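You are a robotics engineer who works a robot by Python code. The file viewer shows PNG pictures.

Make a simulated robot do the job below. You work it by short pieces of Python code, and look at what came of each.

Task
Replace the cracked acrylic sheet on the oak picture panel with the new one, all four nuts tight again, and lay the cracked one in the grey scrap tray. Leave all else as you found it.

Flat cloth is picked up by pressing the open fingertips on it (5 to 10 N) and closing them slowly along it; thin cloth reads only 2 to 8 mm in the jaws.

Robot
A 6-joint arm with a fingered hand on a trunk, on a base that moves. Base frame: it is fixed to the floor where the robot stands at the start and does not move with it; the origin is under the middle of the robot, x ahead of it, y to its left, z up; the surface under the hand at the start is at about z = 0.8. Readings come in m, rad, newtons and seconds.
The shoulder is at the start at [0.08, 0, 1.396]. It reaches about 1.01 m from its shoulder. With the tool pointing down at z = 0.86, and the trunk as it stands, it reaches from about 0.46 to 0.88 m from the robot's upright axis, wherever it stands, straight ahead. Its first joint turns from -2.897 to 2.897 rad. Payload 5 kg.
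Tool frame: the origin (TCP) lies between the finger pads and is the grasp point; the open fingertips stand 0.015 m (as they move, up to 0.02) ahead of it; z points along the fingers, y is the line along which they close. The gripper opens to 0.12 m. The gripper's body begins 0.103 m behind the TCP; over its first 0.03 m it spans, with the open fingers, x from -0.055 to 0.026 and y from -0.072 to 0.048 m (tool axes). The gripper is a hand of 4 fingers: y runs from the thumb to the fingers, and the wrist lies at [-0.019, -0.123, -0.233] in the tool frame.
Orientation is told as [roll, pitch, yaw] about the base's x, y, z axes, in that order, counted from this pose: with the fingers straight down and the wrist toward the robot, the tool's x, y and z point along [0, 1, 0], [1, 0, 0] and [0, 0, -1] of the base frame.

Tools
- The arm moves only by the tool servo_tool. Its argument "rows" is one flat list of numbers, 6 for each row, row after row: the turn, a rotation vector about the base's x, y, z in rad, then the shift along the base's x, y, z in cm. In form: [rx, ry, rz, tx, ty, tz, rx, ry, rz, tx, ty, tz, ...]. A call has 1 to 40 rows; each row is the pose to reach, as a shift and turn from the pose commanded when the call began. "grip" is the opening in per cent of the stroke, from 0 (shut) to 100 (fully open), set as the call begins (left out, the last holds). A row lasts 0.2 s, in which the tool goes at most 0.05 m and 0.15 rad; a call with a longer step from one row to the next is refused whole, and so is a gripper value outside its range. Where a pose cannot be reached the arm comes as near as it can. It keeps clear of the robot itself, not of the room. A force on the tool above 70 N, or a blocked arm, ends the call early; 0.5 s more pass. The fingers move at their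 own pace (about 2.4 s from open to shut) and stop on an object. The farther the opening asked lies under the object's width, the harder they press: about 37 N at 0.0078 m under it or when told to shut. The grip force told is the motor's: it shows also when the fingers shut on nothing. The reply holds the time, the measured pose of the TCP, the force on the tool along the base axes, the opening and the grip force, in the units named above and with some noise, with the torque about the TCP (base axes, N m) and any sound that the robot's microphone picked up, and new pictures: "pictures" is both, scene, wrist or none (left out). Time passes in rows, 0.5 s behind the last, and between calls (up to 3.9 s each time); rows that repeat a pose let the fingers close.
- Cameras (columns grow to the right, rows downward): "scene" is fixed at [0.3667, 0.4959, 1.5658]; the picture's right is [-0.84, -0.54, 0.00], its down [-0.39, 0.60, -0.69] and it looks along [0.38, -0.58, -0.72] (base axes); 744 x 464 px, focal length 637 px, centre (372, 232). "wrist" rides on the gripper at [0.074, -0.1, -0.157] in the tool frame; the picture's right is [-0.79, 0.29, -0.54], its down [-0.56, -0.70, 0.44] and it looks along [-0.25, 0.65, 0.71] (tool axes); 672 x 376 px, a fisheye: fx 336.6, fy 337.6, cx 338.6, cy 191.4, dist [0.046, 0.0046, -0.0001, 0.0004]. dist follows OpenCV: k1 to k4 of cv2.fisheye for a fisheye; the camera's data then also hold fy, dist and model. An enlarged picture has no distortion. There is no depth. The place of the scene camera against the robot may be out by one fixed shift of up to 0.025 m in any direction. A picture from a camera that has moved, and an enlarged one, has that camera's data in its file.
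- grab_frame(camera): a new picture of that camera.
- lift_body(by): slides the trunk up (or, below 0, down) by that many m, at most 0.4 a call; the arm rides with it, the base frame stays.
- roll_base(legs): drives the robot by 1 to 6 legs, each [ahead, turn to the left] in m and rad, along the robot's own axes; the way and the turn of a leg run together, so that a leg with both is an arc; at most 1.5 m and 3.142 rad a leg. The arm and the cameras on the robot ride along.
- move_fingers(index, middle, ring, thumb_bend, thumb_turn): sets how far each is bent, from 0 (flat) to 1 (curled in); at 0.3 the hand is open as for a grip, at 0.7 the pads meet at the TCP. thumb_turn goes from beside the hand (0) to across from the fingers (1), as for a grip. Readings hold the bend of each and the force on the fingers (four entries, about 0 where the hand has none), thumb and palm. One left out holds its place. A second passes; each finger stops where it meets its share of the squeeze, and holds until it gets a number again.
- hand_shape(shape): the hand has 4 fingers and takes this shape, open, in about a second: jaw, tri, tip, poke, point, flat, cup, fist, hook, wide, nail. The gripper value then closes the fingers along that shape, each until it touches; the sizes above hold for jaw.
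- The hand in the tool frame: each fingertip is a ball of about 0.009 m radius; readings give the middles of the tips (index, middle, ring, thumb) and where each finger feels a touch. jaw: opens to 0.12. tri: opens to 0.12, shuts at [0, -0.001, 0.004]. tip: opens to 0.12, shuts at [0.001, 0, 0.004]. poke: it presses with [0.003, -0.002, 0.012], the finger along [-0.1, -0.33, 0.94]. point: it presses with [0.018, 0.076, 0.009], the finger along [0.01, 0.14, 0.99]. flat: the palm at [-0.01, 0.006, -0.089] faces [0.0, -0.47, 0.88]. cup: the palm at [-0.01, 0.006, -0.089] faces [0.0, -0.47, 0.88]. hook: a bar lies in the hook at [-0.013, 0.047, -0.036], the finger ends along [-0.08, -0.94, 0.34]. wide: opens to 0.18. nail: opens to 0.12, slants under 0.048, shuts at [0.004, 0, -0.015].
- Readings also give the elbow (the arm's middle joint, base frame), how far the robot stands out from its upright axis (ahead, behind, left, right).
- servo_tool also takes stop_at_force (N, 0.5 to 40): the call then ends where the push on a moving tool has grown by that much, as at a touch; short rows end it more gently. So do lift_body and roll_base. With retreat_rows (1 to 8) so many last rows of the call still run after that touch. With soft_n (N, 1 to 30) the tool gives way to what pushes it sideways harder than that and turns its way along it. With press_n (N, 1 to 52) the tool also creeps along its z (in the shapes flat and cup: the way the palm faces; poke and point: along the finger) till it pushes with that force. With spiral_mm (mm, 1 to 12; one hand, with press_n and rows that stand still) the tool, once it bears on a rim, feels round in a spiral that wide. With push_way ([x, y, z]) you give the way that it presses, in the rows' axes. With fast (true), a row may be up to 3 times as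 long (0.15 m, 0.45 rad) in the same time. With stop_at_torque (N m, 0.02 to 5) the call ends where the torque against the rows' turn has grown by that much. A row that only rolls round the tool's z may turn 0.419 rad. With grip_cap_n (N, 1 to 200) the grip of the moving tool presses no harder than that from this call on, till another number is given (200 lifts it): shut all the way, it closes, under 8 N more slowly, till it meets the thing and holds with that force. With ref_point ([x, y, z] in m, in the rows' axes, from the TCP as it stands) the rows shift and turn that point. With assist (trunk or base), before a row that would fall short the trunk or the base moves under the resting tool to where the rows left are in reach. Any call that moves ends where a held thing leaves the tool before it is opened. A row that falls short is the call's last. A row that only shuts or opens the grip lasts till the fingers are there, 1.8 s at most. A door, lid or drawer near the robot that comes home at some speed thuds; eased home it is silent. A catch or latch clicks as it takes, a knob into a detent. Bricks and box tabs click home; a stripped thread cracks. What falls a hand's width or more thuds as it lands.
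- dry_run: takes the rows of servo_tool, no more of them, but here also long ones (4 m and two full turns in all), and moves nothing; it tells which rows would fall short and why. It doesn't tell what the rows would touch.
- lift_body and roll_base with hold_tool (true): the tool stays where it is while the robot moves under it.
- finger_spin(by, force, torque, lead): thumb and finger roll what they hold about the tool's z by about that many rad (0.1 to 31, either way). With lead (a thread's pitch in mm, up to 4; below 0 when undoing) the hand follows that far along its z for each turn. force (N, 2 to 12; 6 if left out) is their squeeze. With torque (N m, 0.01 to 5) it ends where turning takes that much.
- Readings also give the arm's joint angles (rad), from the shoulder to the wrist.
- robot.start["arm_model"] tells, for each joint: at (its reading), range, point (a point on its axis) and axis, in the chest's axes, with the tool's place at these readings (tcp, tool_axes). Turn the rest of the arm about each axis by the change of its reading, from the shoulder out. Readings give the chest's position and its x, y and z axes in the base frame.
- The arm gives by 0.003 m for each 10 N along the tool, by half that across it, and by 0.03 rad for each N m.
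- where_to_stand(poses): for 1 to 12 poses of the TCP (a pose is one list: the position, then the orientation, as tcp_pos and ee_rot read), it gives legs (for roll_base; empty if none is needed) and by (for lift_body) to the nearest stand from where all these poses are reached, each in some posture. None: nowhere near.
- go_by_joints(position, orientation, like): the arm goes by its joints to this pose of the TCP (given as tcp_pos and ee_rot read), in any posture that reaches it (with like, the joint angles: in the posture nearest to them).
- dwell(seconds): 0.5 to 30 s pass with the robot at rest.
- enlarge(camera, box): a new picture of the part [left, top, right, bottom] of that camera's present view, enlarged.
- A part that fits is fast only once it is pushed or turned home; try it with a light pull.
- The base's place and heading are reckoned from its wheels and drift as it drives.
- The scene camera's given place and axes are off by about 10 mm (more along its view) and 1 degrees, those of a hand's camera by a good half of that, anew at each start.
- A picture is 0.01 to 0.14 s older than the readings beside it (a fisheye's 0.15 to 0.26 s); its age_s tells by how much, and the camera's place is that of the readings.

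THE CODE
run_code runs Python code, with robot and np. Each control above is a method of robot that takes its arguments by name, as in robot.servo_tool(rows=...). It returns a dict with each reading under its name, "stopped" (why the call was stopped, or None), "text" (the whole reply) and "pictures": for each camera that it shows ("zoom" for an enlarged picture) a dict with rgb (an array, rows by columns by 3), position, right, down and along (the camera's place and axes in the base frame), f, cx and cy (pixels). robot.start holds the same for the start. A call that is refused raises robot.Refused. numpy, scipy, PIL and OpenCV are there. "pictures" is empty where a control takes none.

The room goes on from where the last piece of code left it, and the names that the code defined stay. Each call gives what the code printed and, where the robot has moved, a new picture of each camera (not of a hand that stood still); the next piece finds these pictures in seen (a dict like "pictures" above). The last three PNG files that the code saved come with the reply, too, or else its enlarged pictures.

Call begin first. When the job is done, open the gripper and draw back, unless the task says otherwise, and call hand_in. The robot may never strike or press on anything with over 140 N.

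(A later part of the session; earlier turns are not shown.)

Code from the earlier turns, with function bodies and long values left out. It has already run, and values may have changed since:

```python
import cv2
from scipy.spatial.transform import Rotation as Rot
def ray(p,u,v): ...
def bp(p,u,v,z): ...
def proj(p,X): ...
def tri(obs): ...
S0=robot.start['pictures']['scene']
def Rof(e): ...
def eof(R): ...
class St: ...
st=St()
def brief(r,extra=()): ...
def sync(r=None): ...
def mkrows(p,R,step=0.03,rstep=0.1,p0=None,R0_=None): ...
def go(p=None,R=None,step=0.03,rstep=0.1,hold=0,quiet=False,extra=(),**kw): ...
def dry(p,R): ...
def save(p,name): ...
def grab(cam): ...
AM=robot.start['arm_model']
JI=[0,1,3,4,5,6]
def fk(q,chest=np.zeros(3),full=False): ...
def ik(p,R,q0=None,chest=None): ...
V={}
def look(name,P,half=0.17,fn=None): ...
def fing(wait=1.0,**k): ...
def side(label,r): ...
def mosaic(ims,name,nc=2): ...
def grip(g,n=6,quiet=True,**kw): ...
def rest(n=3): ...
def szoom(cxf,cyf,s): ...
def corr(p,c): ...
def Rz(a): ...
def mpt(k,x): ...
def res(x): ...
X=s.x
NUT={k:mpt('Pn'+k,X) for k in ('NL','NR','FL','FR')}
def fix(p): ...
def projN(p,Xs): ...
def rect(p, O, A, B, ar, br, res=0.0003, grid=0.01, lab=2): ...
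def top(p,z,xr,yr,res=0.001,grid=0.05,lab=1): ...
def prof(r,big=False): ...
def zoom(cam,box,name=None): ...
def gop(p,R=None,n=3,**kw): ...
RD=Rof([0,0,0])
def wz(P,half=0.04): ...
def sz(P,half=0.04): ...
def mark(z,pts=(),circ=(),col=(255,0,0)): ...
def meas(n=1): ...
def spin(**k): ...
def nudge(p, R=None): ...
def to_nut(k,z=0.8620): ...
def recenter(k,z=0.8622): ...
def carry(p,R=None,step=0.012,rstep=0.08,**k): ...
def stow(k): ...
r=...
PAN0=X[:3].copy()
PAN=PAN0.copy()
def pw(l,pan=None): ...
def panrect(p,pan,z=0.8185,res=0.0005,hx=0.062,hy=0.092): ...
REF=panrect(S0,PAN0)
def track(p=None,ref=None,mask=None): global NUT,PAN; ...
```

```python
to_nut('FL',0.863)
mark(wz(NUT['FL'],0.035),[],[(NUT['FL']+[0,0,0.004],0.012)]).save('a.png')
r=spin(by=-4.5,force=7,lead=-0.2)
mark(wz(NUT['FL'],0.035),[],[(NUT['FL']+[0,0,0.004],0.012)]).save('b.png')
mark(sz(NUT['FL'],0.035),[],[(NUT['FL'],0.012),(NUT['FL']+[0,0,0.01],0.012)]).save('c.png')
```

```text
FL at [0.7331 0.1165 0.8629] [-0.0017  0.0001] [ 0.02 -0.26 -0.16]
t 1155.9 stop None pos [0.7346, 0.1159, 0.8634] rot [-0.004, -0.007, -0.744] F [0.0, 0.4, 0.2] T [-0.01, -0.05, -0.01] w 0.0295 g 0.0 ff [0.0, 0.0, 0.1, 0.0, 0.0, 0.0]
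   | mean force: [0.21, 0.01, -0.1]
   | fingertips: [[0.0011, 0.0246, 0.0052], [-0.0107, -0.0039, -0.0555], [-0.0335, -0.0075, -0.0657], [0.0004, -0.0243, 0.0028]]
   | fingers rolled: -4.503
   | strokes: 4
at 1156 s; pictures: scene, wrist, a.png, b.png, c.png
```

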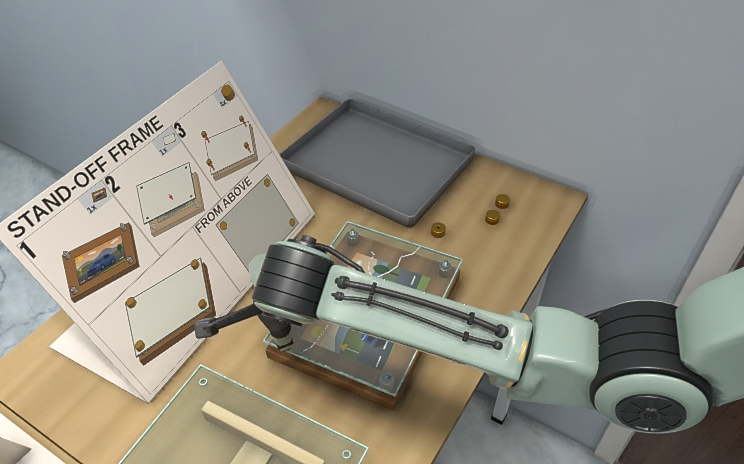

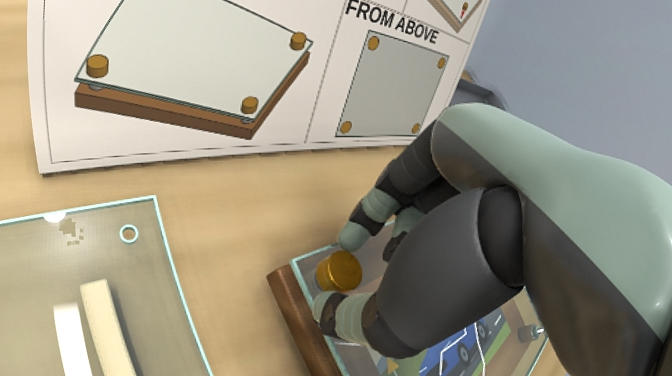

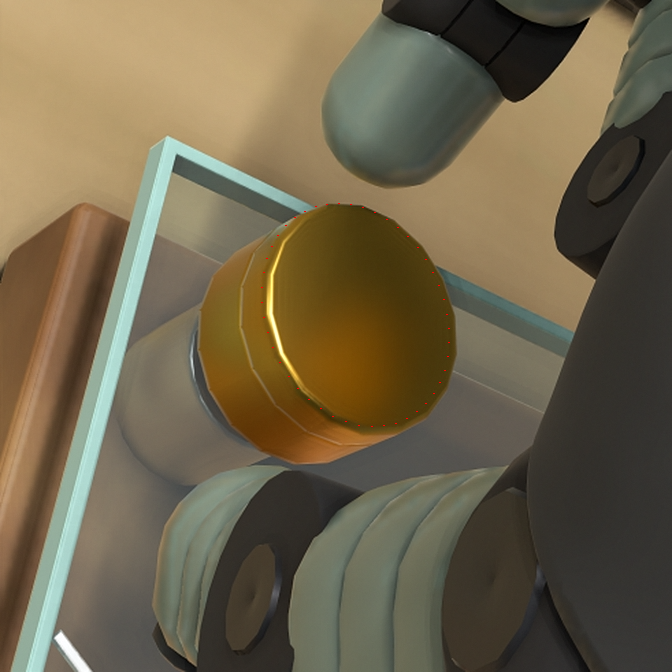

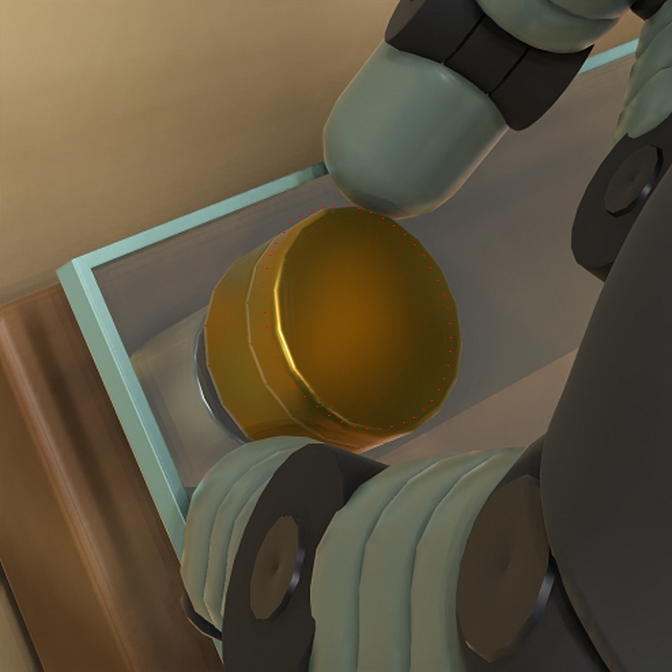

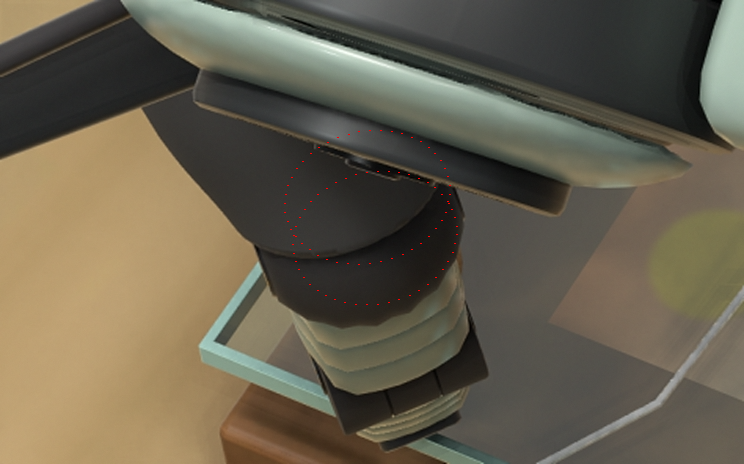

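```python
for i in range(2):
    recenter('FL',0.8628)
    r=spin(by=-4.5,force=7,lead=-0.2)
    if r['stopped']:break
mark(wz(NUT['FL'],0.035),[],[(NUT['FL']+[0,0,0.004],0.012)]).save('b.png')
mark(sz(NUT['FL'],0.035),[],[(NUT['FL'],0.012),(NUT['FL']+[0,0,0.01],0.012)]).save('c.png')
```

```text
at [0.7336 0.1173 0.8626] [-0.28  0.13 -0.24]
t 1179.6 stop it has come off its thread and is still held pos [0.7327, 0.1189, 0.8672] rot [-0.002, 0.001, 1.226] F [-0.3, -1.1, 0.1] T [0.0, -0.03, -0.02] w 0.02 g 7.2 ff [6.2, 0.1, 0.1, 0.1, 6.3, 0.0]
   | fingertips: [[0.0012, 0.0181, 0.0047], [-0.0115, -0.0026, -0.0688], [-0.0323, -0.0049, -0.0779], [-0.0011, -0.0214, 0.0025]]
   | touch: [[0.001, 0.0121, 0.005], -, -, [-0.0014, -0.013, 0.0023]]
   | fingers rolled: -3.316
   | strokes: 2
   | stopped: it has come off its thread and is still held
at 1180 s; pictures: scene, wrist, b.png, c.png
```

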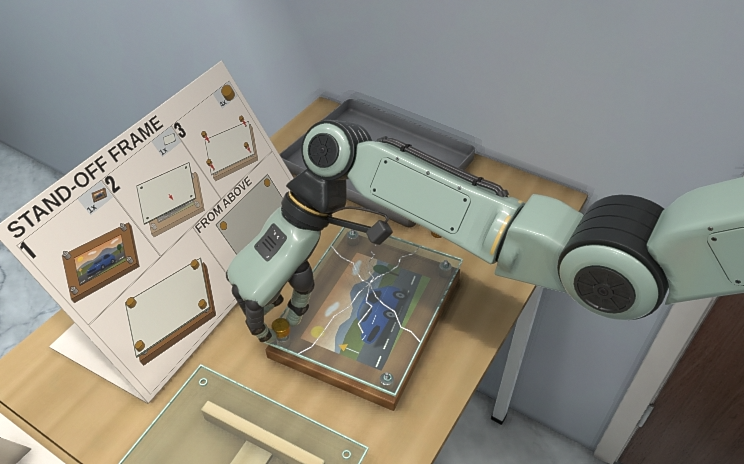

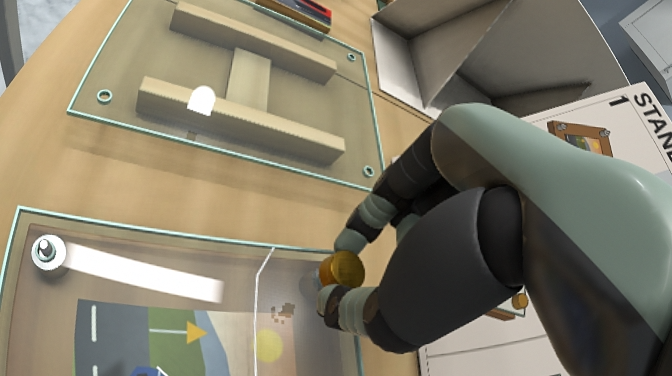

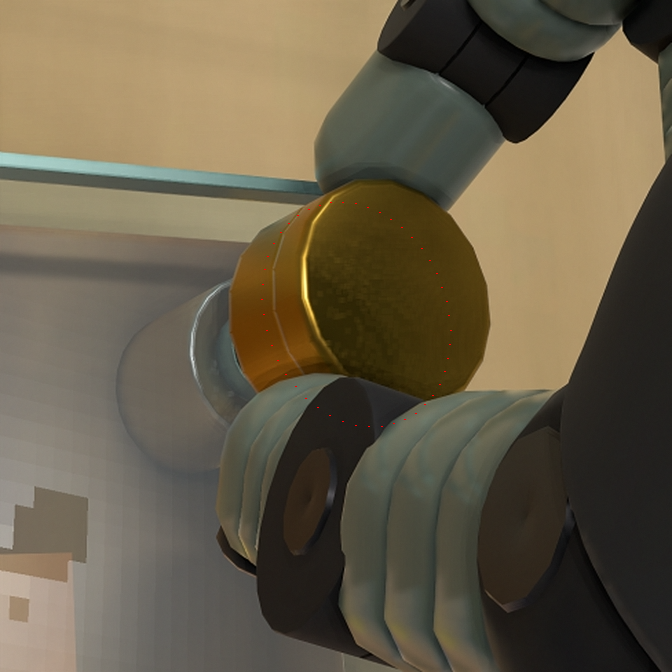

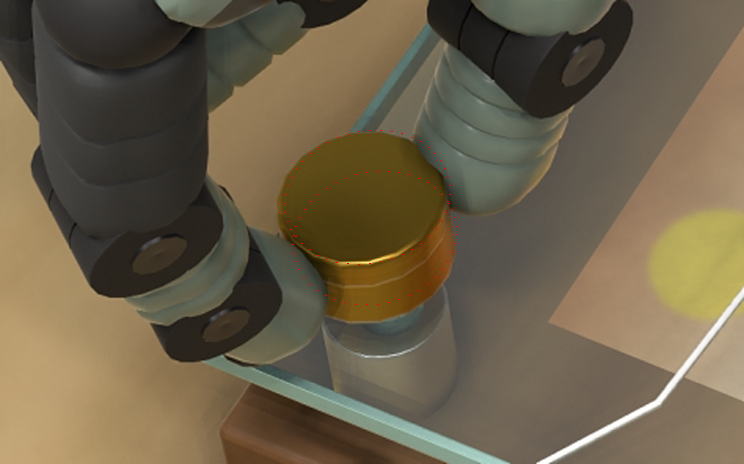

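```python
stow('FL')
go([0.60,-0.27,0.93],RD,quiet=True)
track()
look('t1',pw([-0.09,-0.11,0.83]),half=0.05)
z=V['t1'];q=fix(z)
im=mark(z,[pw([-0.1,-0.13,zz]) for zz in (0.80,0.818,0.8435,0.8465)]+[pw([-0.08,-0.11,0.8535])],[(pw([-0.08,-0.11,0.818]),0.01),(pw([-0.08,-0.11,0.843]),0.01)]);im.save('b.png')
z=sz(pw([-0.08,0.11,0.83]),0.04)
mark(z,[pw([-0.1,0.13,zz]) for zz in (0.80,0.818,0.8435,0.8465)]+[pw([-0.08,0.11,0.8535])],[(pw([-0.08,0.11,0.818]),0.01),(pw([-0.08,0.11,0.843]),0.01)]).save('c.png')
V['tray1']=grab('wrist')
```

```text
t 1198.2 stop stopped in row 6: the force on the tool changed by as much as was asked; the commanded pose now lies on the row's line, as far along as the tool got pos [0.5997, -0.2509, 0.8153] rot [0.0, -0.002, 0.0] F [0.7, -0.2, 1.3] T [0.0, -0.02, 0.0] w 0.0202 g 8.4 ff [8.6, 0.1, 0.0, 0.1, 7.3, 0.0]
   | touch: [[0.0025, 0.0144, 0.006], -, -, [-0.0004, -0.0122, 0.0031]]
   | joints allow a turn about the tool's z of: [2.793, -1.571]
   | stopped in row 6: the force on the tool changed by as much as was asked; the commanded pose now lies on the row's line, as far along as the tool got
[ 0.5997 -0.2509  0.8153] [-0.29 -0.36  0.44]
panel [ 0.6697 -0.003   0.1296] moved [0.     0.     0.0003] cc 0.9862379759603899
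at 1204 s; pictures: scene, wrist, a.png, b.png, c.png
```

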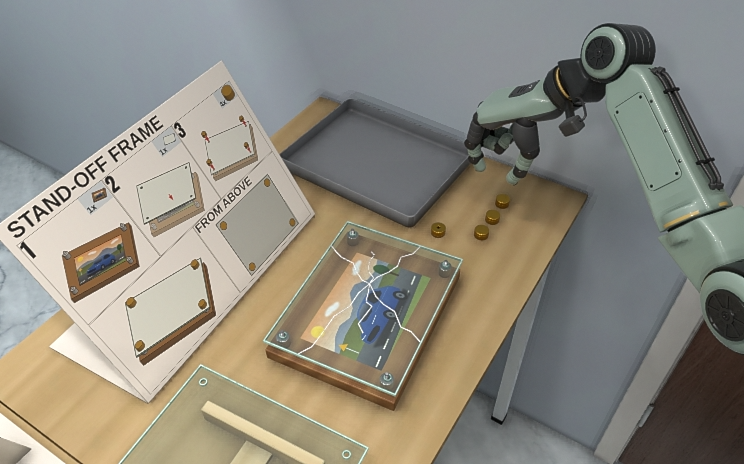

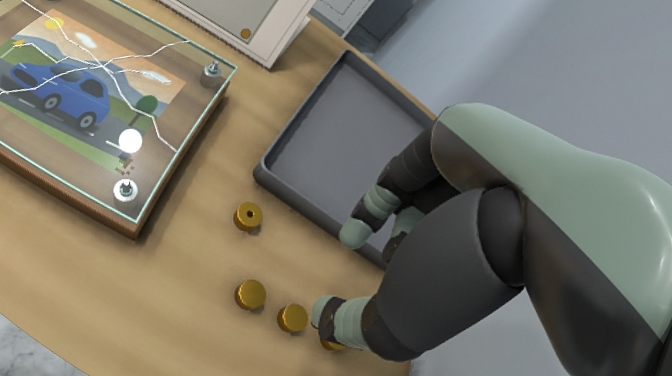

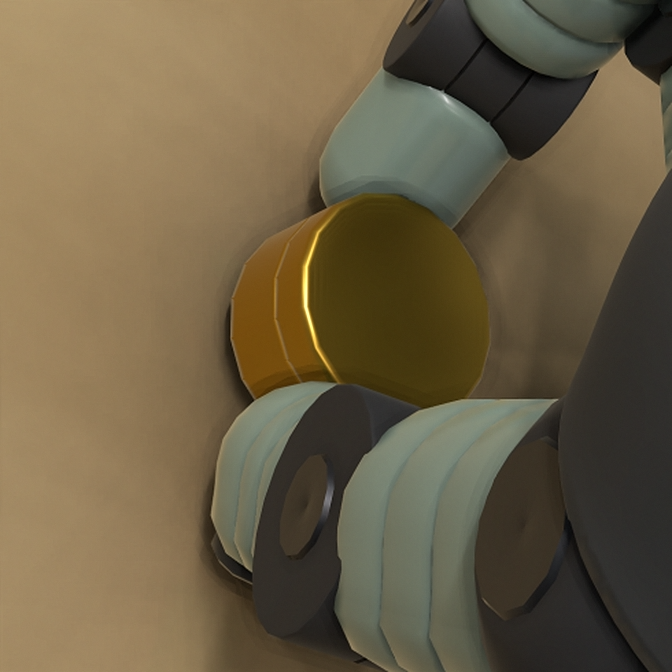

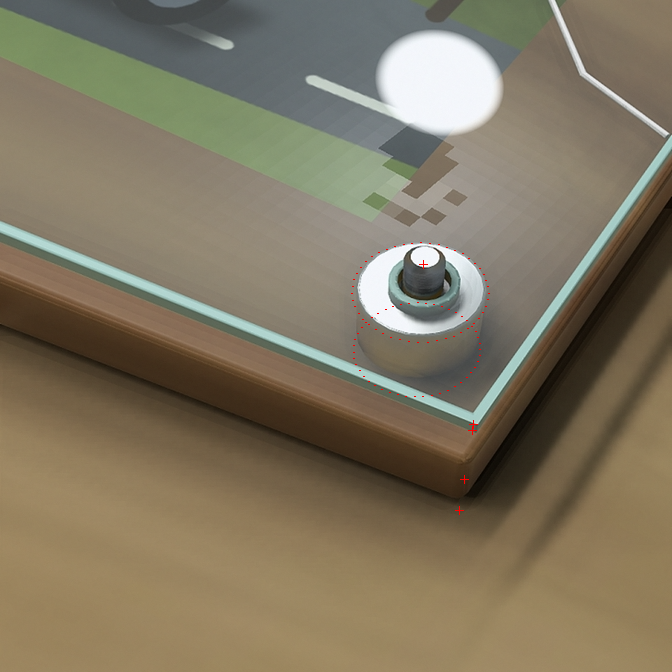

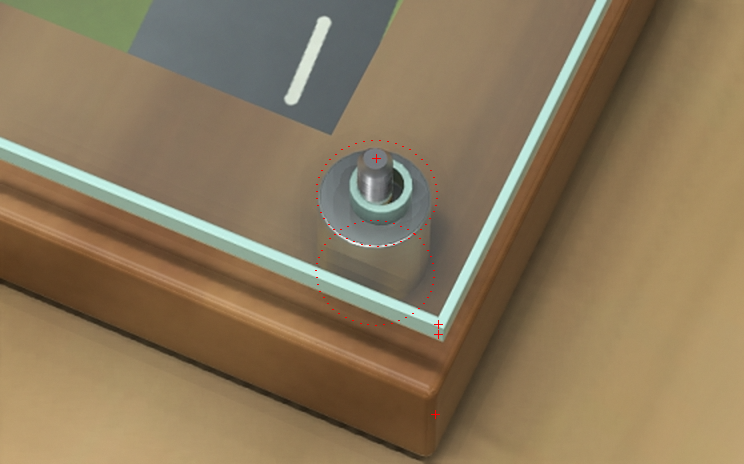

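```python
d2r=np.pi/180
def RG(psi,al,roll=0):
    R=Rof([0,-(90-al)*d2r,psi*d2r]);u=np.array([np.cos(psi*d2r),np.sin(psi*d2r),0])
    return Rot.from_rotvec(u*roll*d2r).as_matrix()@R
def fkall(q,chest):
    R=np.eye(3);t=np.zeros(3);out=[]
    for i in JI:
        a=np.array(AM['axis'][i]);a=a/np.linalg.norm(a);c=np.array(AM['point'][i])
        out.append((R@c+t+chest,R@a))
        Ri=Rot.from_rotvec(a*(q[i]-AM['at'][i])).as_matrix();t=t+R@(c-Ri@c);R=R@Ri
    return out
HSP={'thIP':([0,-37,-21],11),'thMCP':([0,-45,-60],13),'thProx':([0,-38,-95],18),'heel':([-18,-58,-138],20),'heelR':([-40,-55,-140],15),'flange':([-19,-70,-162],34),'j6':([-19,-92,-182],33),'cam':([74,-105,-163],22),'camarm':([40,-90,-165],12),'palmR':([-42,0,-108],16),'palmL':([8,0,-108],16)}
def spheres(P,R,q,chest):
    S={k:(P+R@np.array(c)/1000,r/1000) for k,(c,r) in HSP.items()}
    J=fkall(q,chest);w,a=J[4];e=J[2][0];f=J[3][1]
    S['j5a']=(w+a*0.022,0.041);S['j5b']=(w-a*0.022,0.041)
    for s in (0.06,0.12,0.2,0.28): S['fore%d'%(s*100)]=(w-f*s,0.052)
    S['elbow']=(e,0.07);return S
def boxd(P,c,yaw,h):
    l=np.abs(Rz(-yaw)@(P-np.array(c)))-h;return np.linalg.norm(np.maximum(l,0))+min(l.max(),0)
def env(newsheet=True):
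    E={'table':([0.78,-0.03,0.775],0,[0.302,0.42,0.025]),'tableL':([0.7,0.8,0.775],0,[0.45,0.41,0.025]),'wall':([0.5,-0.55,1],0,[2,0.1,1]),'panel':([PAN[0],PAN[1],0.812],PAN[2],[0.1,0.13,0.0125]),
       'tray':([0.857,-0.323,0.812],-0.025,[0.153,0.12,0.013]),'rest':([0.668,0.297,0.815],0.088,[0.092,0.064,0.015]),'card':([0.97,0.07,0.9],0.06,[0.11,0.21,0.1]),'nuts':([0.6,-0.295,0.807],0,[0.012,0.057,0.007]),'nut4':([0.667,-0.215,0.807],0,[0.012,0.012,0.007]),'sky':([0.49,0.463,0.81],0,[0.078,0.026,0.01])}
    for k in NUT:E['post'+k]=([NUT[k][0],NUT[k][1],0.839],0,[0.009,0.009,0.015])
    return E
def check(P,R,q0=None,h=None,n=4):
    chest=np.array(st.last['chest position']) if h is None else np.array([0,0,h])
    q,e,m=ik(P,R,q0,chest);S=spheres(P,R,q,chest);L=[]
    for k,(c,r) in S.items():
        for b,(bc,yw,hh) in env().items(): L.append((round((boxd(c,bc,yw,np.array(hh))-r)*1000),k,b))
    L.sort();print('q',q.round(2),'err %.4f margin %.2f'%(e,m),L[:n]);return q
TT=np.array([0,-0.030,0.004])
def tcpT(T,R,tt=None): return np.array(T)-R@(TT if tt is None else tt)
psi=PAN[2]/d2r+33;u=np.array([np.cos(psi*d2r),np.sin(psi*d2r),0]);ENT=pw([-0.1,-0.084,0.837])
for h in (1.45,1.40,1.35):
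    print(h)
    q=[0.6,0.3,0,1,-1.2,1.4,1.2]
    for T,ps,al in ((ENT-0.04*u,psi,23),(ENT+0.035*u,psi,23),(ENT+0.035*u+[0,0,0.08],psi,23),([0.56,-0.2,0.92],0,23),([0.60,-0.21,0.92],-55,23),([0.78,-0.24,0.92],-55,23),([0.78,-0.24,0.85],-55,38),([0.765,-0.22,0.82],-55,60)):
        R=RG(ps,al);q=check(tcpT(T,R),R,q,h)
```

```text
1.45
q [ 0.81  0.34  0.    0.59 -1.34  1.67  0.93] err 0.0000 margin 0.33 [(29, 'thIP', 'table'), (35, 'thMCP', 'table'), (44, 'flange', 'table'), (46, 'thIP', 'panel')]
q [ 0.64  0.4   0.    0.49 -1.24  1.55  0.85] err 0.0000 margin 0.45 [(5, 'thIP', 'panel'), (10, 'thIP', 'postNR'), (20, 'j6', 'table'), (21, 'thMCP', 'panel')]
q [ 0.64  0.19  0.    1.09 -1.27  1.43  1.23] err 0.0000 margin 0.58 [(59, 'thIP', 'postNR'), (70, 'thMCP', 'postNR'), (75, 'j5b', 'table'), (85, 'thIP', 'panel')]
q [ 0.77 -0.11  0.    1.46 -1.05  0.9   1.05] err 0.0000 margin 1.04 [(104, 'thIP', 'postNR'), (112, 'thIP', 'table'), (114, 'thIP', 'panel'), (117, 'thIP', 'nuts')]
q [ 0.04 -0.01  0.    1.35  1.13  1.03 -1.13] err 0.0000 margin 0.98 [(71, 'cam', 'panel'), (75, 'thMCP', 'postNR'), (76, 'j5a', 'table'), (80, 'thIP', 'postNR')]
q [ 0.08  0.71  0.    0.21  0.92  1.22 -0.71] err 0.0004 margin 0.17 [(42, 'j5a', 'postNR'), (48, 'j5a', 'panel'), (57, 'cam', 'postFR'), (60, 'j6', 'postNR')]
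q [ 0.1   0.71  0.    0.21  1.11  1.   -0.79] err 0.0070 margin 0.17 [(24, 'thIP', 'tray'), (37, 'cam', 'postFR'), (38, 'j5a', 'postNR'), (40, 'thMCP', 'tray')]
q [ 0.11  0.85  0.    0.03  1.46  0.79 -1.  ] err 0.0151 margin 0.00 [(2, 'thIP', 'tray'), (27, 'thIP', 'table'), (33, 'thMCP', 'tray'), (55, 'thMCP', 'table')]
1.4
q [ 0.81  0.21  0.    0.97 -1.32  1.61  1.18] err 0.0000 margin 0.39 [(29, 'thIP', 'table'), (35, 'thMCP', 'table'), (44, 'flange', 'table'), (46, 'thIP', 'panel')]
q [ 0.64  0.24  0.    0.93 -1.25  1.46  1.12] err 0.0000 margin 0.54 [(5, 'thIP', 'panel'), (10, 'thIP', 'postNR'), (18, 'j5b', 'table'), (20, 'j6', 'table')]
q [ 0.64  0.15  0.    1.3  -1.3   1.38  1.4 ] err 0.0000 margin 0.63 [(59, 'thIP', 'postNR'), (70, 'thMCP', 'postNR'), (73, 'j5b', 'table'), (85, 'thIP', 'panel')]
q [ 0.77 -0.15  0.    1.64 -1.16  0.83  1.23] err 0.0000 margin 0.92 [(104, 'thIP', 'postNR'), (112, 'thIP', 'table'), (114, 'thIP', 'panel'), (117, 'thIP', 'nuts')]
q [ 0.04 -0.04  0.    1.53  1.22  0.97 -1.3 ] err 0.0000 margin 1.03 [(71, 'cam', 'panel'), (73, 'j5a', 'table'), (75, 'thMCP', 'postNR'), (80, 'thIP', 'postNR')]
q [ 0.08  0.48  0.    0.81  1.08  1.02 -1.06] err 0.0000 margin 0.77 [(41, 'j5a', 'postNR'), (43, 'j5a', 'panel'), (57, 'cam', 'postFR'), (60, 'j6', 'postNR')]
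q [ 0.09  0.52  0.    0.73  1.33  0.9  -1.17] err 0.0000 margin 0.70 [(24, 'thIP', 'tray'), (34, 'j5a', 'postNR'), (37, 'cam', 'postFR'), (37, 'j5a', 'panel')]
q [ 0.12  0.49  0.    0.95  2.    0.85 -1.76] err 0.0000 margin 0.87 [(2, 'thIP', 'tray'), (27, 'thIP', 'table'), (33, 'thMCP', 'tray'), (55, 'thMCP', 'table')]
1.35
q [ 0.81  0.14  0.    1.22 -1.32  1.57  1.35] err 0.0000 margin 0.44 [(29, 'thIP', 'table'), (35, 'thMCP', 'table'), (44, 'flange', 'table'), (46, 'thIP', 'panel')]
q [ 0.64  0.17  0.    1.18 -1.28  1.41  1.3 ] err 0.0000 margin 0.60 [(5, 'thIP', 'panel'), (10, 'thIP', 'postNR'), (15, 'j5b', 'table'), (20, 'j6', 'table')]
q [ 0.64  0.13  0.    1.48 -1.33  1.34  1.55] err 0.0000 margin 0.67 [(59, 'thIP', 'postNR'), (70, 'thMCP', 'postNR'), (72, 'j5b', 'table'), (85, 'thIP', 'panel')]
q [ 0.77 -0.16  0.    1.8  -1.29  0.78  1.42] err 0.0000 margin 0.76 [(104, 'thIP', 'postNR'), (112, 'thIP', 'table'), (114, 'thIP', 'panel'), (117, 'thIP', 'nuts')]
q [ 0.04 -0.05  0.    1.7  -1.82 -0.93  1.67] err 0.0000 margin 0.87 [(71, 'cam', 'panel'), (72, 'j5b', 'table'), (75, 'thMCP', 'postNR'), (80, 'thIP', 'postNR')]
q [ 0.08  0.43  0.    1.05 -1.95 -0.94  1.87] err 0.0000 margin 0.91 [(41, 'j5b', 'panel'), (41, 'j5b', 'postNR'), (57, 'cam', 'postFR'), (57, 'fore6', 'panel')]
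q [ 0.09  0.46  0.    1.   -1.65 -0.87  1.71] err 0.0000 margin 0.96 [(24, 'thIP', 'tray'), (35, 'j5b', 'panel'), (36, 'j5b', 'postNR'), (37, 'cam', 'postFR')]
q [ 0.12  0.47  0.    1.14 -1.03 -0.93  1.19] err 0.0000 margin 1.08 [(2, 'thIP', 'tray'), (27, 'thIP', 'table'), (33, 'thMCP', 'tray'), (55, 'thMCP', 'table')]
at 1204 s; pictures: none, as the robot has not moved
```

```python
go([0.60,-0.05,1.03],RD,quiet=True)
robot.hand_shape(shape='jaw');grip(35,6,grip_cap_n=200)
Pa=np.array([0.60,-0.03,1.02]);Ra=RG(10,23)
q=check(Pa,Ra,[0.2,0,0,1.5,-0.5,0.6,0.5])
r=robot.go_by_joints(position=list(map(float,Pa)),orientation=list(map(float,eof(Ra))),like=list(map(float,q)));st.last=r;sync();brief(r,('joint angles','chest pos'))
def fs(r=None):
    r=r or st.last;print('bend',r['bend'],'ff',r['finger forces'],'g',r['grip_force'],'tips',r['fingertips'],'touch',r.get('touch'),'F',r.get('mean force',r['ft_force']),'T',r['wrist_torque'])
fing(thumb_bend=0.5,thumb_turn=1,ring=0.55);fs(fing(index=0.81,middle=0.81,wait=1.5))
for b in (0.55,0.6,0.63,0.66,0.72):
    fs(fing(thumb_bend=b))
```

```text
q [ 0.34 -0.25  0.    1.93 -1.27  0.53  1.36] err 0.0000 margin 0.64 [(152, 'thIP', 'postNR'), (159, 'thIP', 'panel'), (164, 'thMCP', 'postNR'), (170, 'thMCP', 'panel')]
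Traceback (most recent call last):
  File "code38", line 6, in <module>
    r=robot.go_by_joints(position=list(map(float,Pa)),orientation=list(map(float,eof(Ra))),like=list(map(float,q)));st.last=r;sync();brief(r,('joint angles','chest pos'))
Refused: it found no way there; nothing moved
at 1210 s; pictures: scene, wrist
```

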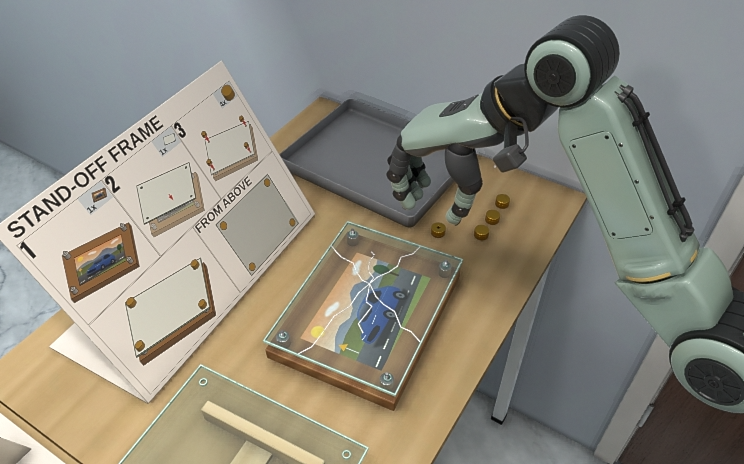

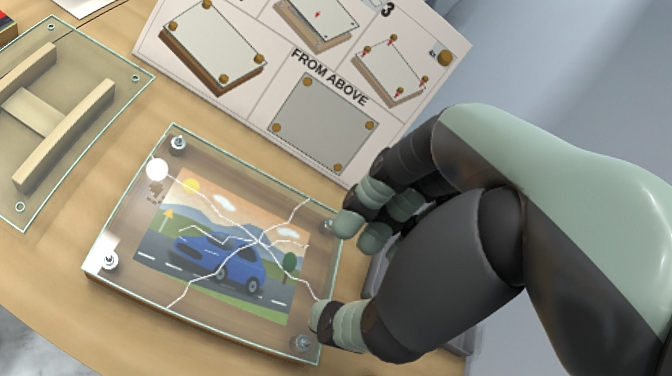

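```python
Pa=np.array([0.66,0.0195,0.98])
go(Pa,RD,quiet=True);nudge(Pa,RD)
q=st.last['joint angles']
for al in (75,60,45,35,23): q=check(Pa,RG(0,al),q)
dry(Pa,RG(0,23))
```

```text
q [-0.    0.15  0.    2.04 -0.   -1.28  0.  ] err 0.0000 margin 0.53 [(145, 'thIP', 'postNL'), (155, 'thIP', 'panel'), (173, 'thMCP', 'postNL'), (180, 'thIP', 'postNR')]
q [-0.   -0.    0.    2.06 -0.   -0.89  0.  ] err 0.0000 margin 0.51 [(135, 'thIP', 'postNL'), (144, 'thIP', 'panel'), (156, 'thMCP', 'postNL'), (169, 'thIP', 'table')]
q [-0.   -0.12  0.    1.99 -0.01 -0.44  0.  ] err 0.0000 margin 0.58 [(126, 'thIP', 'postNL'), (133, 'thIP', 'panel'), (139, 'thMCP', 'postNL'), (153, 'thMCP', 'panel')]
q [-0.   -0.15  0.    1.89 -0.02 -0.13  0.02] err 0.0000 margin 0.68 [(121, 'thIP', 'postNL'), (126, 'thIP', 'panel'), (128, 'thMCP', 'postNL'), (140, 'thMCP', 'panel')]
q [-0.   -0.15  0.    1.73  0.01  0.24 -0.01] err 0.0000 margin 0.84 [(113, 'cam', 'postNL'), (114, 'thMCP', 'postNL'), (116, 'thIP', 'postNL'), (119, 'thIP', 'panel')]
every row is in reach
fingertips at the last pose, as now bent (base frame): [[0.677, 0.029, 1.006], [0.677, 0.007, 1.007], [0.673, -0.014, 1.009], [0.652, 0.021, 0.951]]
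at 1213 s; pictures: scene, wrist
```

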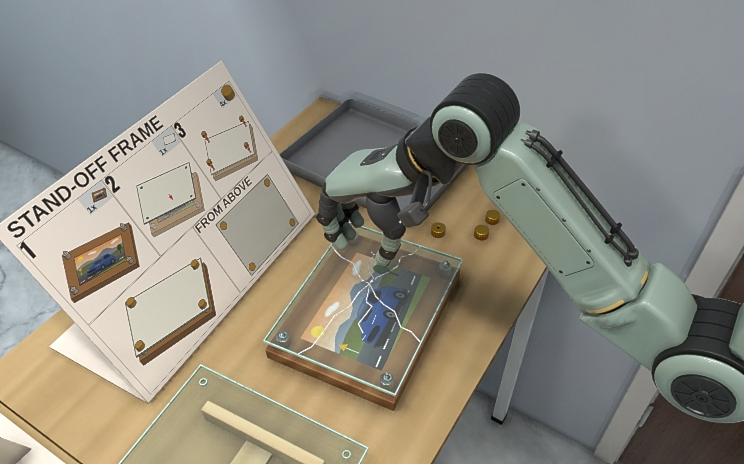

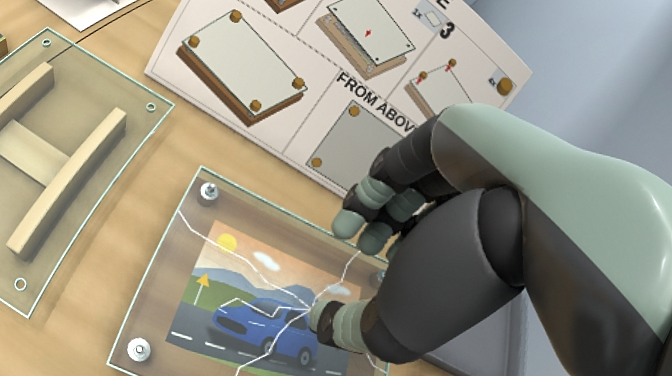

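```python
go(Pa,RG(0,20),rstep=0.1,extra=('joint angles',))
def fs(r=None):
    r=r or st.last;print('bend',r['bend'],'ff',r['finger forces'],'g',r['grip_force'],'tips',r['fingertips'],'touch',r.get('touch'),'F',r.get('mean force',r['ft_force']),'T',r['wrist_torque'])
fing(thumb_bend=0.5,thumb_turn=1,ring=0.55);fs(fing(index=0.81,middle=0.81,wait=1.5))
for b in (0.55,0.6,0.63,0.66,0.72):
    fs(fing(thumb_bend=b))
P,R=meas();mark(sz(P-0.02*R[:,2],0.06)).save('a.png');mark(wz(P-0.02*R[:,2],0.06)).save('b.png')
```

```text
t 1215.8 stop None pos [0.6617, 0.0198, 0.9808] rot [-0.013, -1.227, 0.012] F [-0.1, 0.4, 0.7] T [-0.03, -0.03, 0.0] w 0.0407 g 0.2 ff [0.0, 0.0, 0.1, 0.2, 0.0, 0.1]
   | joint angles: [-0.005, -0.14, 0.0, 1.677, 0.009, 0.333, -0.014]
   | joints allow a turn about the tool's z of: [0.0, 0.0]
bend [0.81, 0.81, 0.55, 0.55, 1.0] ff [0.0, 0.0, 0.0, 0.0, 0.0, 0.1] g 0.1 tips [[0.0069, -0.0147, -0.0186], [-0.0123, -0.0124, -0.0222], [-0.0351, 0.0316, -0.0003], [0.0002, -0.0399, 0.0041]] touch None F [-0.12, -0.04, 0.13] T [0.01, 0.02, -0.02]
bend [0.81, 0.81, 0.55, 0.58, 1.0] ff [0.0, 0.0, 0.1, 0.1, 0.0, 0.1] g 0.0 tips [[0.0069, -0.0147, -0.0186], [-0.0123, -0.0124, -0.0222], [-0.0351, 0.0316, -0.0003], [0.0002, -0.0331, 0.0041]] touch None F [-0.14, 0.07, -0.06] T [0.0, 0.02, 0.04]
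bend [0.81, 0.81, 0.55, 0.6, 1.0] ff [0.0, 0.1, 0.2, 0.0, 0.1, 0.0] g 0.0 tips [[0.0069, -0.0147, -0.0186], [-0.0123, -0.0124, -0.0222], [-0.0351, 0.0316, -0.0003], [0.0005, -0.0259, 0.0041]] touch None F [-0.07, 0.21, 0.06] T [-0.04, -0.02, 0.01]
bend [0.81, 0.81, 0.55, 0.62, 1.0] ff [0.0, 0.0, 0.0, 0.0, 0.0, 0.0] g 0.0 tips [[0.0067, -0.0141, -0.0192], [-0.0123, -0.0124, -0.0222], [-0.0351, 0.0316, -0.0003], [0.0001, -0.0236, 0.0031]] touch None F [-0.18, 0.27, 0.13] T [0.02, 0.01, 0.0]
bend [0.8, 0.81, 0.55, 0.64, 1.0] ff [0.0, 0.0, 0.0, 0.0, 0.0, 0.1] g 0.0 tips [[0.0067, -0.0135, -0.0178], [-0.0123, -0.0124, -0.0222], [-0.0351, 0.0316, -0.0003], [0.0, -0.022, 0.0045]] touch None F [-0.04, -0.12, 0.07] T [0.07, -0.01, 0.01]
bend [0.79, 0.81, 0.55, 0.7, 1.0] ff [0.0, 0.0, 0.1, 0.0, 0.1, 0.0] g 0.0 tips [[0.0062, -0.0098, -0.015], [-0.0129, -0.0123, -0.0208], [-0.0351, 0.0316, -0.0003], [-0.0005, -0.0204, 0.0057]] touch None F [-0.17, 0.0, -0.15] T [0.01, 0.03, 0.0]
at 1231 s; pictures: scene, wrist, a.png, b.png
```

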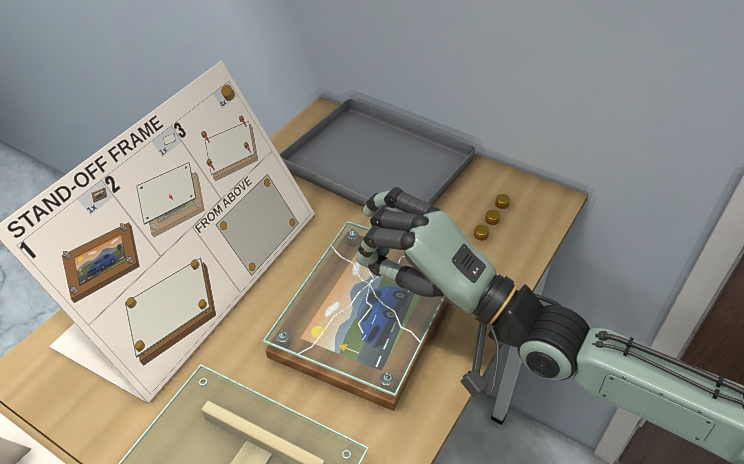

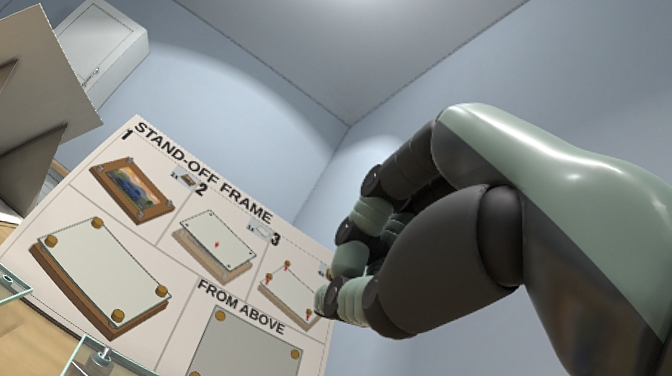

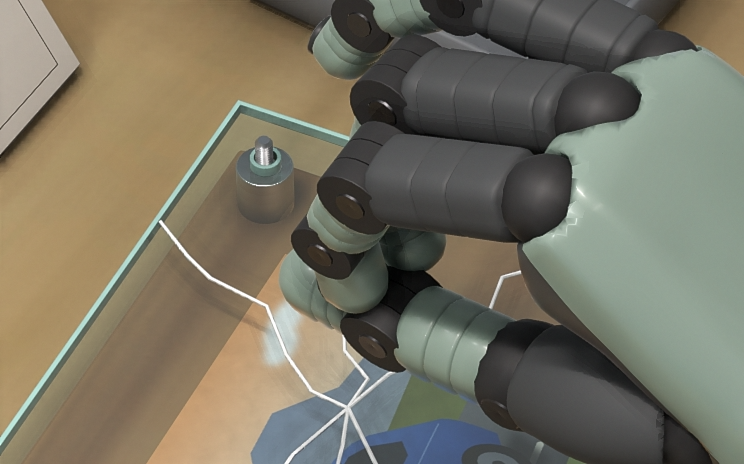

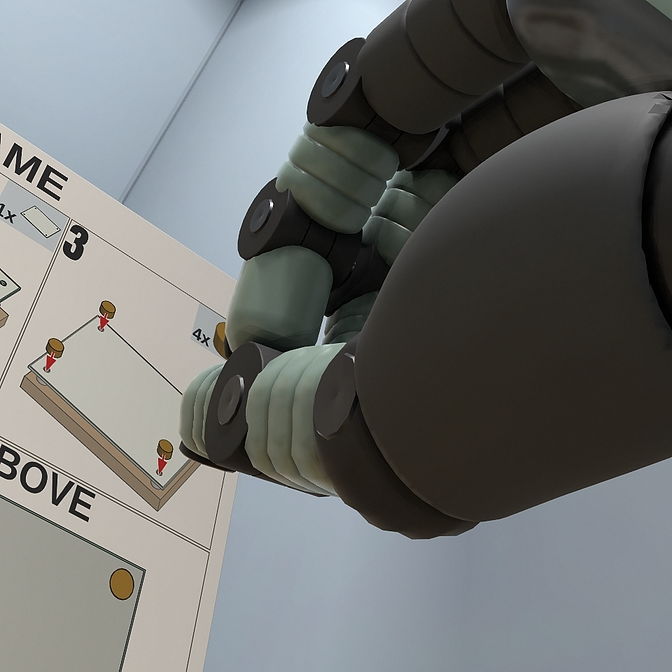

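```python
fs(fing(thumb_bend=0.52,index=0.81,middle=0.81,ring=0.55))
TT=np.array([0,-0.0368,0.004])
track()
psi=PAN[2]/d2r+33;u=np.array([np.cos(psi*d2r),np.sin(psi*d2r),0]);ENT=pw([-0.1,-0.084,0.835]);Rg=RG(psi,21)
go([0.62,0.0,0.93],RG(0,21),extra=('joint angles',))
T=ENT-0.04*u+[0,0,0.08];check(tcpT(T,Rg),Rg)
go(tcpT(T,Rg),Rg,step=0.015,rstep=0.06,extra=('joint angles',))
T=ENT-0.03*u;check(tcpT(T,Rg),Rg)
go(tcpT(T+[0,0,0.01],Rg),Rg,step=0.005,stop_at_force=4,extra=('joint angles',))
nudge(tcpT(T,Rg),Rg)
def Tnow():
    P,R=meas();return P+R@st.tips[3]
print(Tnow(),T,eof(st.mR),eof(Rg))
def edgepts(z,n=14): return [pw([-0.1,y,z]) for y in np.linspace(-0.13,0.0,n)]
mark(wz(ENT,0.06),edgepts(0.8425)+edgepts(0.8245)+[Tnow()]).save('a.png');mark(sz(ENT,0.07),[ENT,Tnow()]).save('b.png')
```

```text
bend [0.81, 0.81, 0.55, 0.58, 1.0] ff [0.0, 0.0, 0.0, 0.0, 0.0, 0.0] g 0.1 tips [[0.0068, -0.0155, -0.0195], [-0.0132, -0.0119, -0.022], [-0.0351, 0.0316, -0.0003], [-0.0003, -0.0383, 0.0037]] touch None F [0.3, 0.23, -0.27] T [-0.02, 0.02, 0.01]
panel [ 0.6698 -0.0027  0.1335] moved [0.0001 0.0003 0.0039] cc 0.9541759777386682
t 1233.5 stop None pos [0.6205, 0.0013, 0.9313] rot [-0.018, -1.205, 0.017] F [-0.4, 0.3, -0.1] T [-0.01, 0.0, -0.02] w 0.0178 g 0.0 ff [0.0, 0.0, 0.1, 0.0, 0.0, 0.0]
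   | joint angles: [0.066, -0.213, 0.0, 1.607, -0.148, 0.461, 0.147]
   | joints allow a turn about the tool's z of: [0.0, -2.618]
q [ 0.8   0.13  0.    1.31 -1.29  1.55  1.42] err 0.0000 margin 0.45 [(83, 'thIP', 'postNR'), (98, 'j5a', 'wall'), (101, 'j5b', 'table'), (102, 'thIP', 'panel')]
t 1236.3 stop None pos [0.5589, -0.1178, 0.952] rot [-0.005, -1.208, 0.717] F [0.2, 0.7, 0.4] T [-0.03, 0.0, 0.01] w 0.0178 g 0.2 ff [0.0, 0.1, 0.0, 0.0, 0.1, 0.0]
   | joint angles: [0.799, 0.133, 0.0, 1.297, -1.283, 1.555, 1.415]
   | joints allow a turn about the tool's z of: [1.222, -1.047]
q [ 0.78  0.22  0.    0.92 -1.28  1.61  1.14] err 0.0000 margin 0.39 [(33, 'thIP', 'table'), (37, 'thMCP', 'table'), (38, 'flange', 'table'), (38, 'thIP', 'panel')]
t 1239.7 stop None pos [0.5671, -0.11, 0.88] rot [-0.005, -1.208, 0.717] F [-0.3, 0.7, -1.4] T [-0.01, 0.0, -0.01] w 0.0178 g 0.0 ff [0.1, 0.0, 0.0, 0.0, 0.0, 0.0]
   | joint angles: [0.777, 0.209, 0.0, 0.972, -1.278, 1.604, 1.173]
   | joints allow a turn about the tool's z of: [1.396, -1.222]
[ 0.5596 -0.1195  0.836 ] [ 0.5591 -0.1188  0.835 ] [-0.008 -1.205  0.717] [ 0.     -1.2043  0.7094]
at 1243 s; pictures: scene, wrist, a.png, b.png
```

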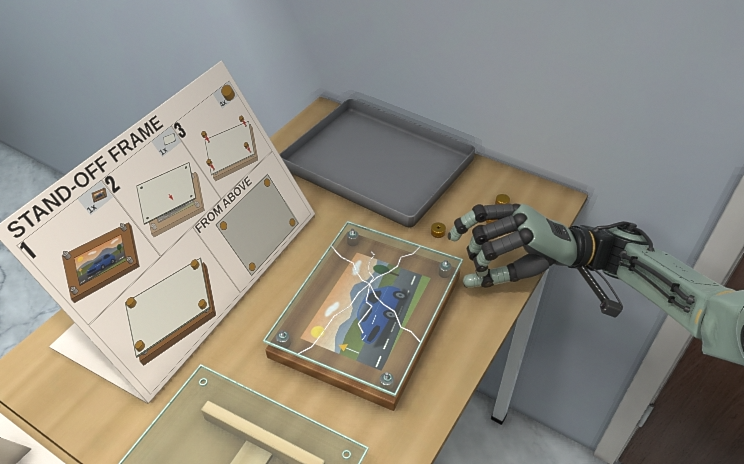

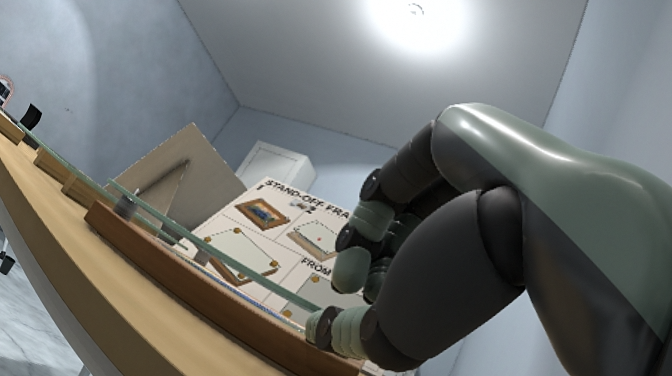

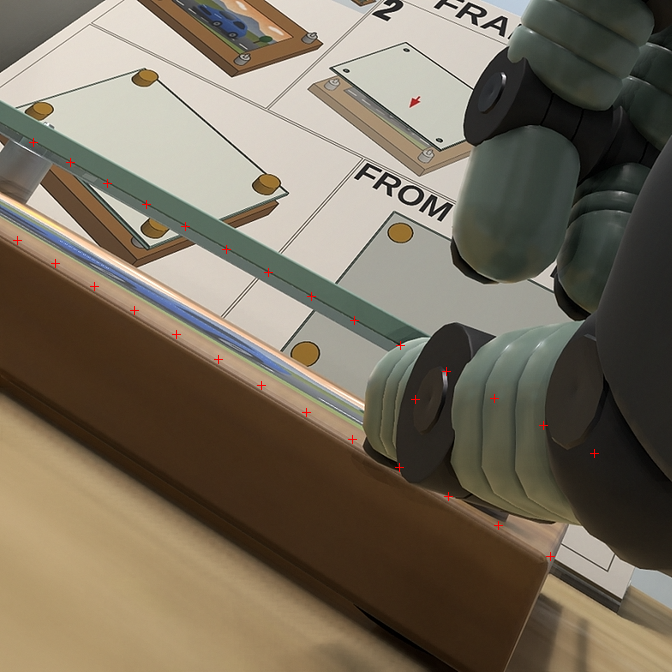

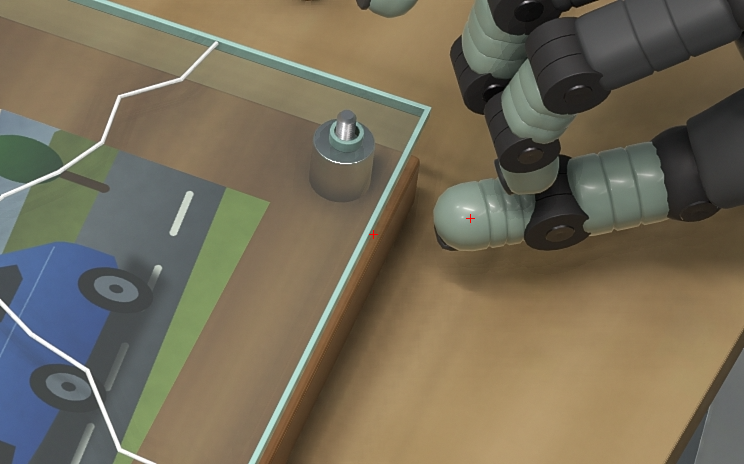

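```python
PAN=np.array([0.6697,-0.003,0.1296]);track()
TT=st.tips[3].copy()*0.5+0.5*TT;print(TT)
def goT(T,R=None,**k):
    R=Rg if R is None else R;return go(tcpT(T,R),R,**k)
def nudT(T,R=None):
    R=Rg if R is None else R;return nudge(tcpT(T,R),R)
goT(pw([-0.122,-0.045,0.8358]),step=0.008,quiet=True)
goT(pw([-0.113,-0.045,0.8355]),step=0.003,stop_at_force=3,quiet=True)
nudT(pw([-0.112,-0.046,0.8355]));print(Tnow(),pw([-0.112,-0.046,0.8355]))
mark(wz(pw([-0.1,-0.045,0.835]),0.04),edgepts(0.8425)+edgepts(0.8245)+[Tnow()]).save('a.png')
r=goT(pw([-0.105,-0.064,0.8358]),step=0.0025,stop_at_force=4,extra=('touch',))
mark(wz(pw([-0.1,-0.06,0.835]),0.04),edgepts(0.8425)+edgepts(0.8245)+[Tnow()]).save('b.png');fs()
mark(sz(ENT,0.07),[ENT,Tnow()]).save('c.png')
```

```text
panel [ 0.6697 -0.003   0.1296] moved [-0. -0.  0.] cc 0.986237828818388
[-0.0002 -0.0372  0.0042]
[ 0.5638 -0.0633  0.8354] [ 0.5646 -0.0631  0.8355]
t 1250.8 stop stopped in row 8: the force on the tool changed by as much as was asked; the commanded pose now lies on the row's line, as far along as the tool got pos [0.58, -0.0728, 0.8743] rot [0.006, -1.199, 0.708] F [-2.1, 2.4, 6.9] T [0.1, 0.14, 0.0] w 0.0218 g 4.4 ff [0.1, 0.0, 0.0, 0.0, 8.4, 0.0]
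   | touch: [-, -, -, [0.0004, -0.0467, 0.0151]]
   | joints allow a turn about the tool's z of: [1.396, -4.538]
   | stopped in row 8: the force on the tool changed by as much as was asked; the commanded pose now lies on the row's line, as far along as the tool got
bend [0.81, 0.81, 0.55, 0.52, 1.0] ff [0.0, 0.0, 0.0, 0.1, 7.6, 0.0] g 3.5 tips [[0.0068, -0.0155, -0.0195], [-0.0132, -0.0119, -0.022], [-0.0351, 0.0316, -0.0003], [0.0007, -0.0415, 0.0049]] touch [None, None, None, [0.0021, -0.0467, 0.0148]] F [-2.2, 0.94, 7.33] T [0.01, 0.1, 0.02]
at 1252 s; pictures: scene, wrist, a.png, b.png, c.png
```

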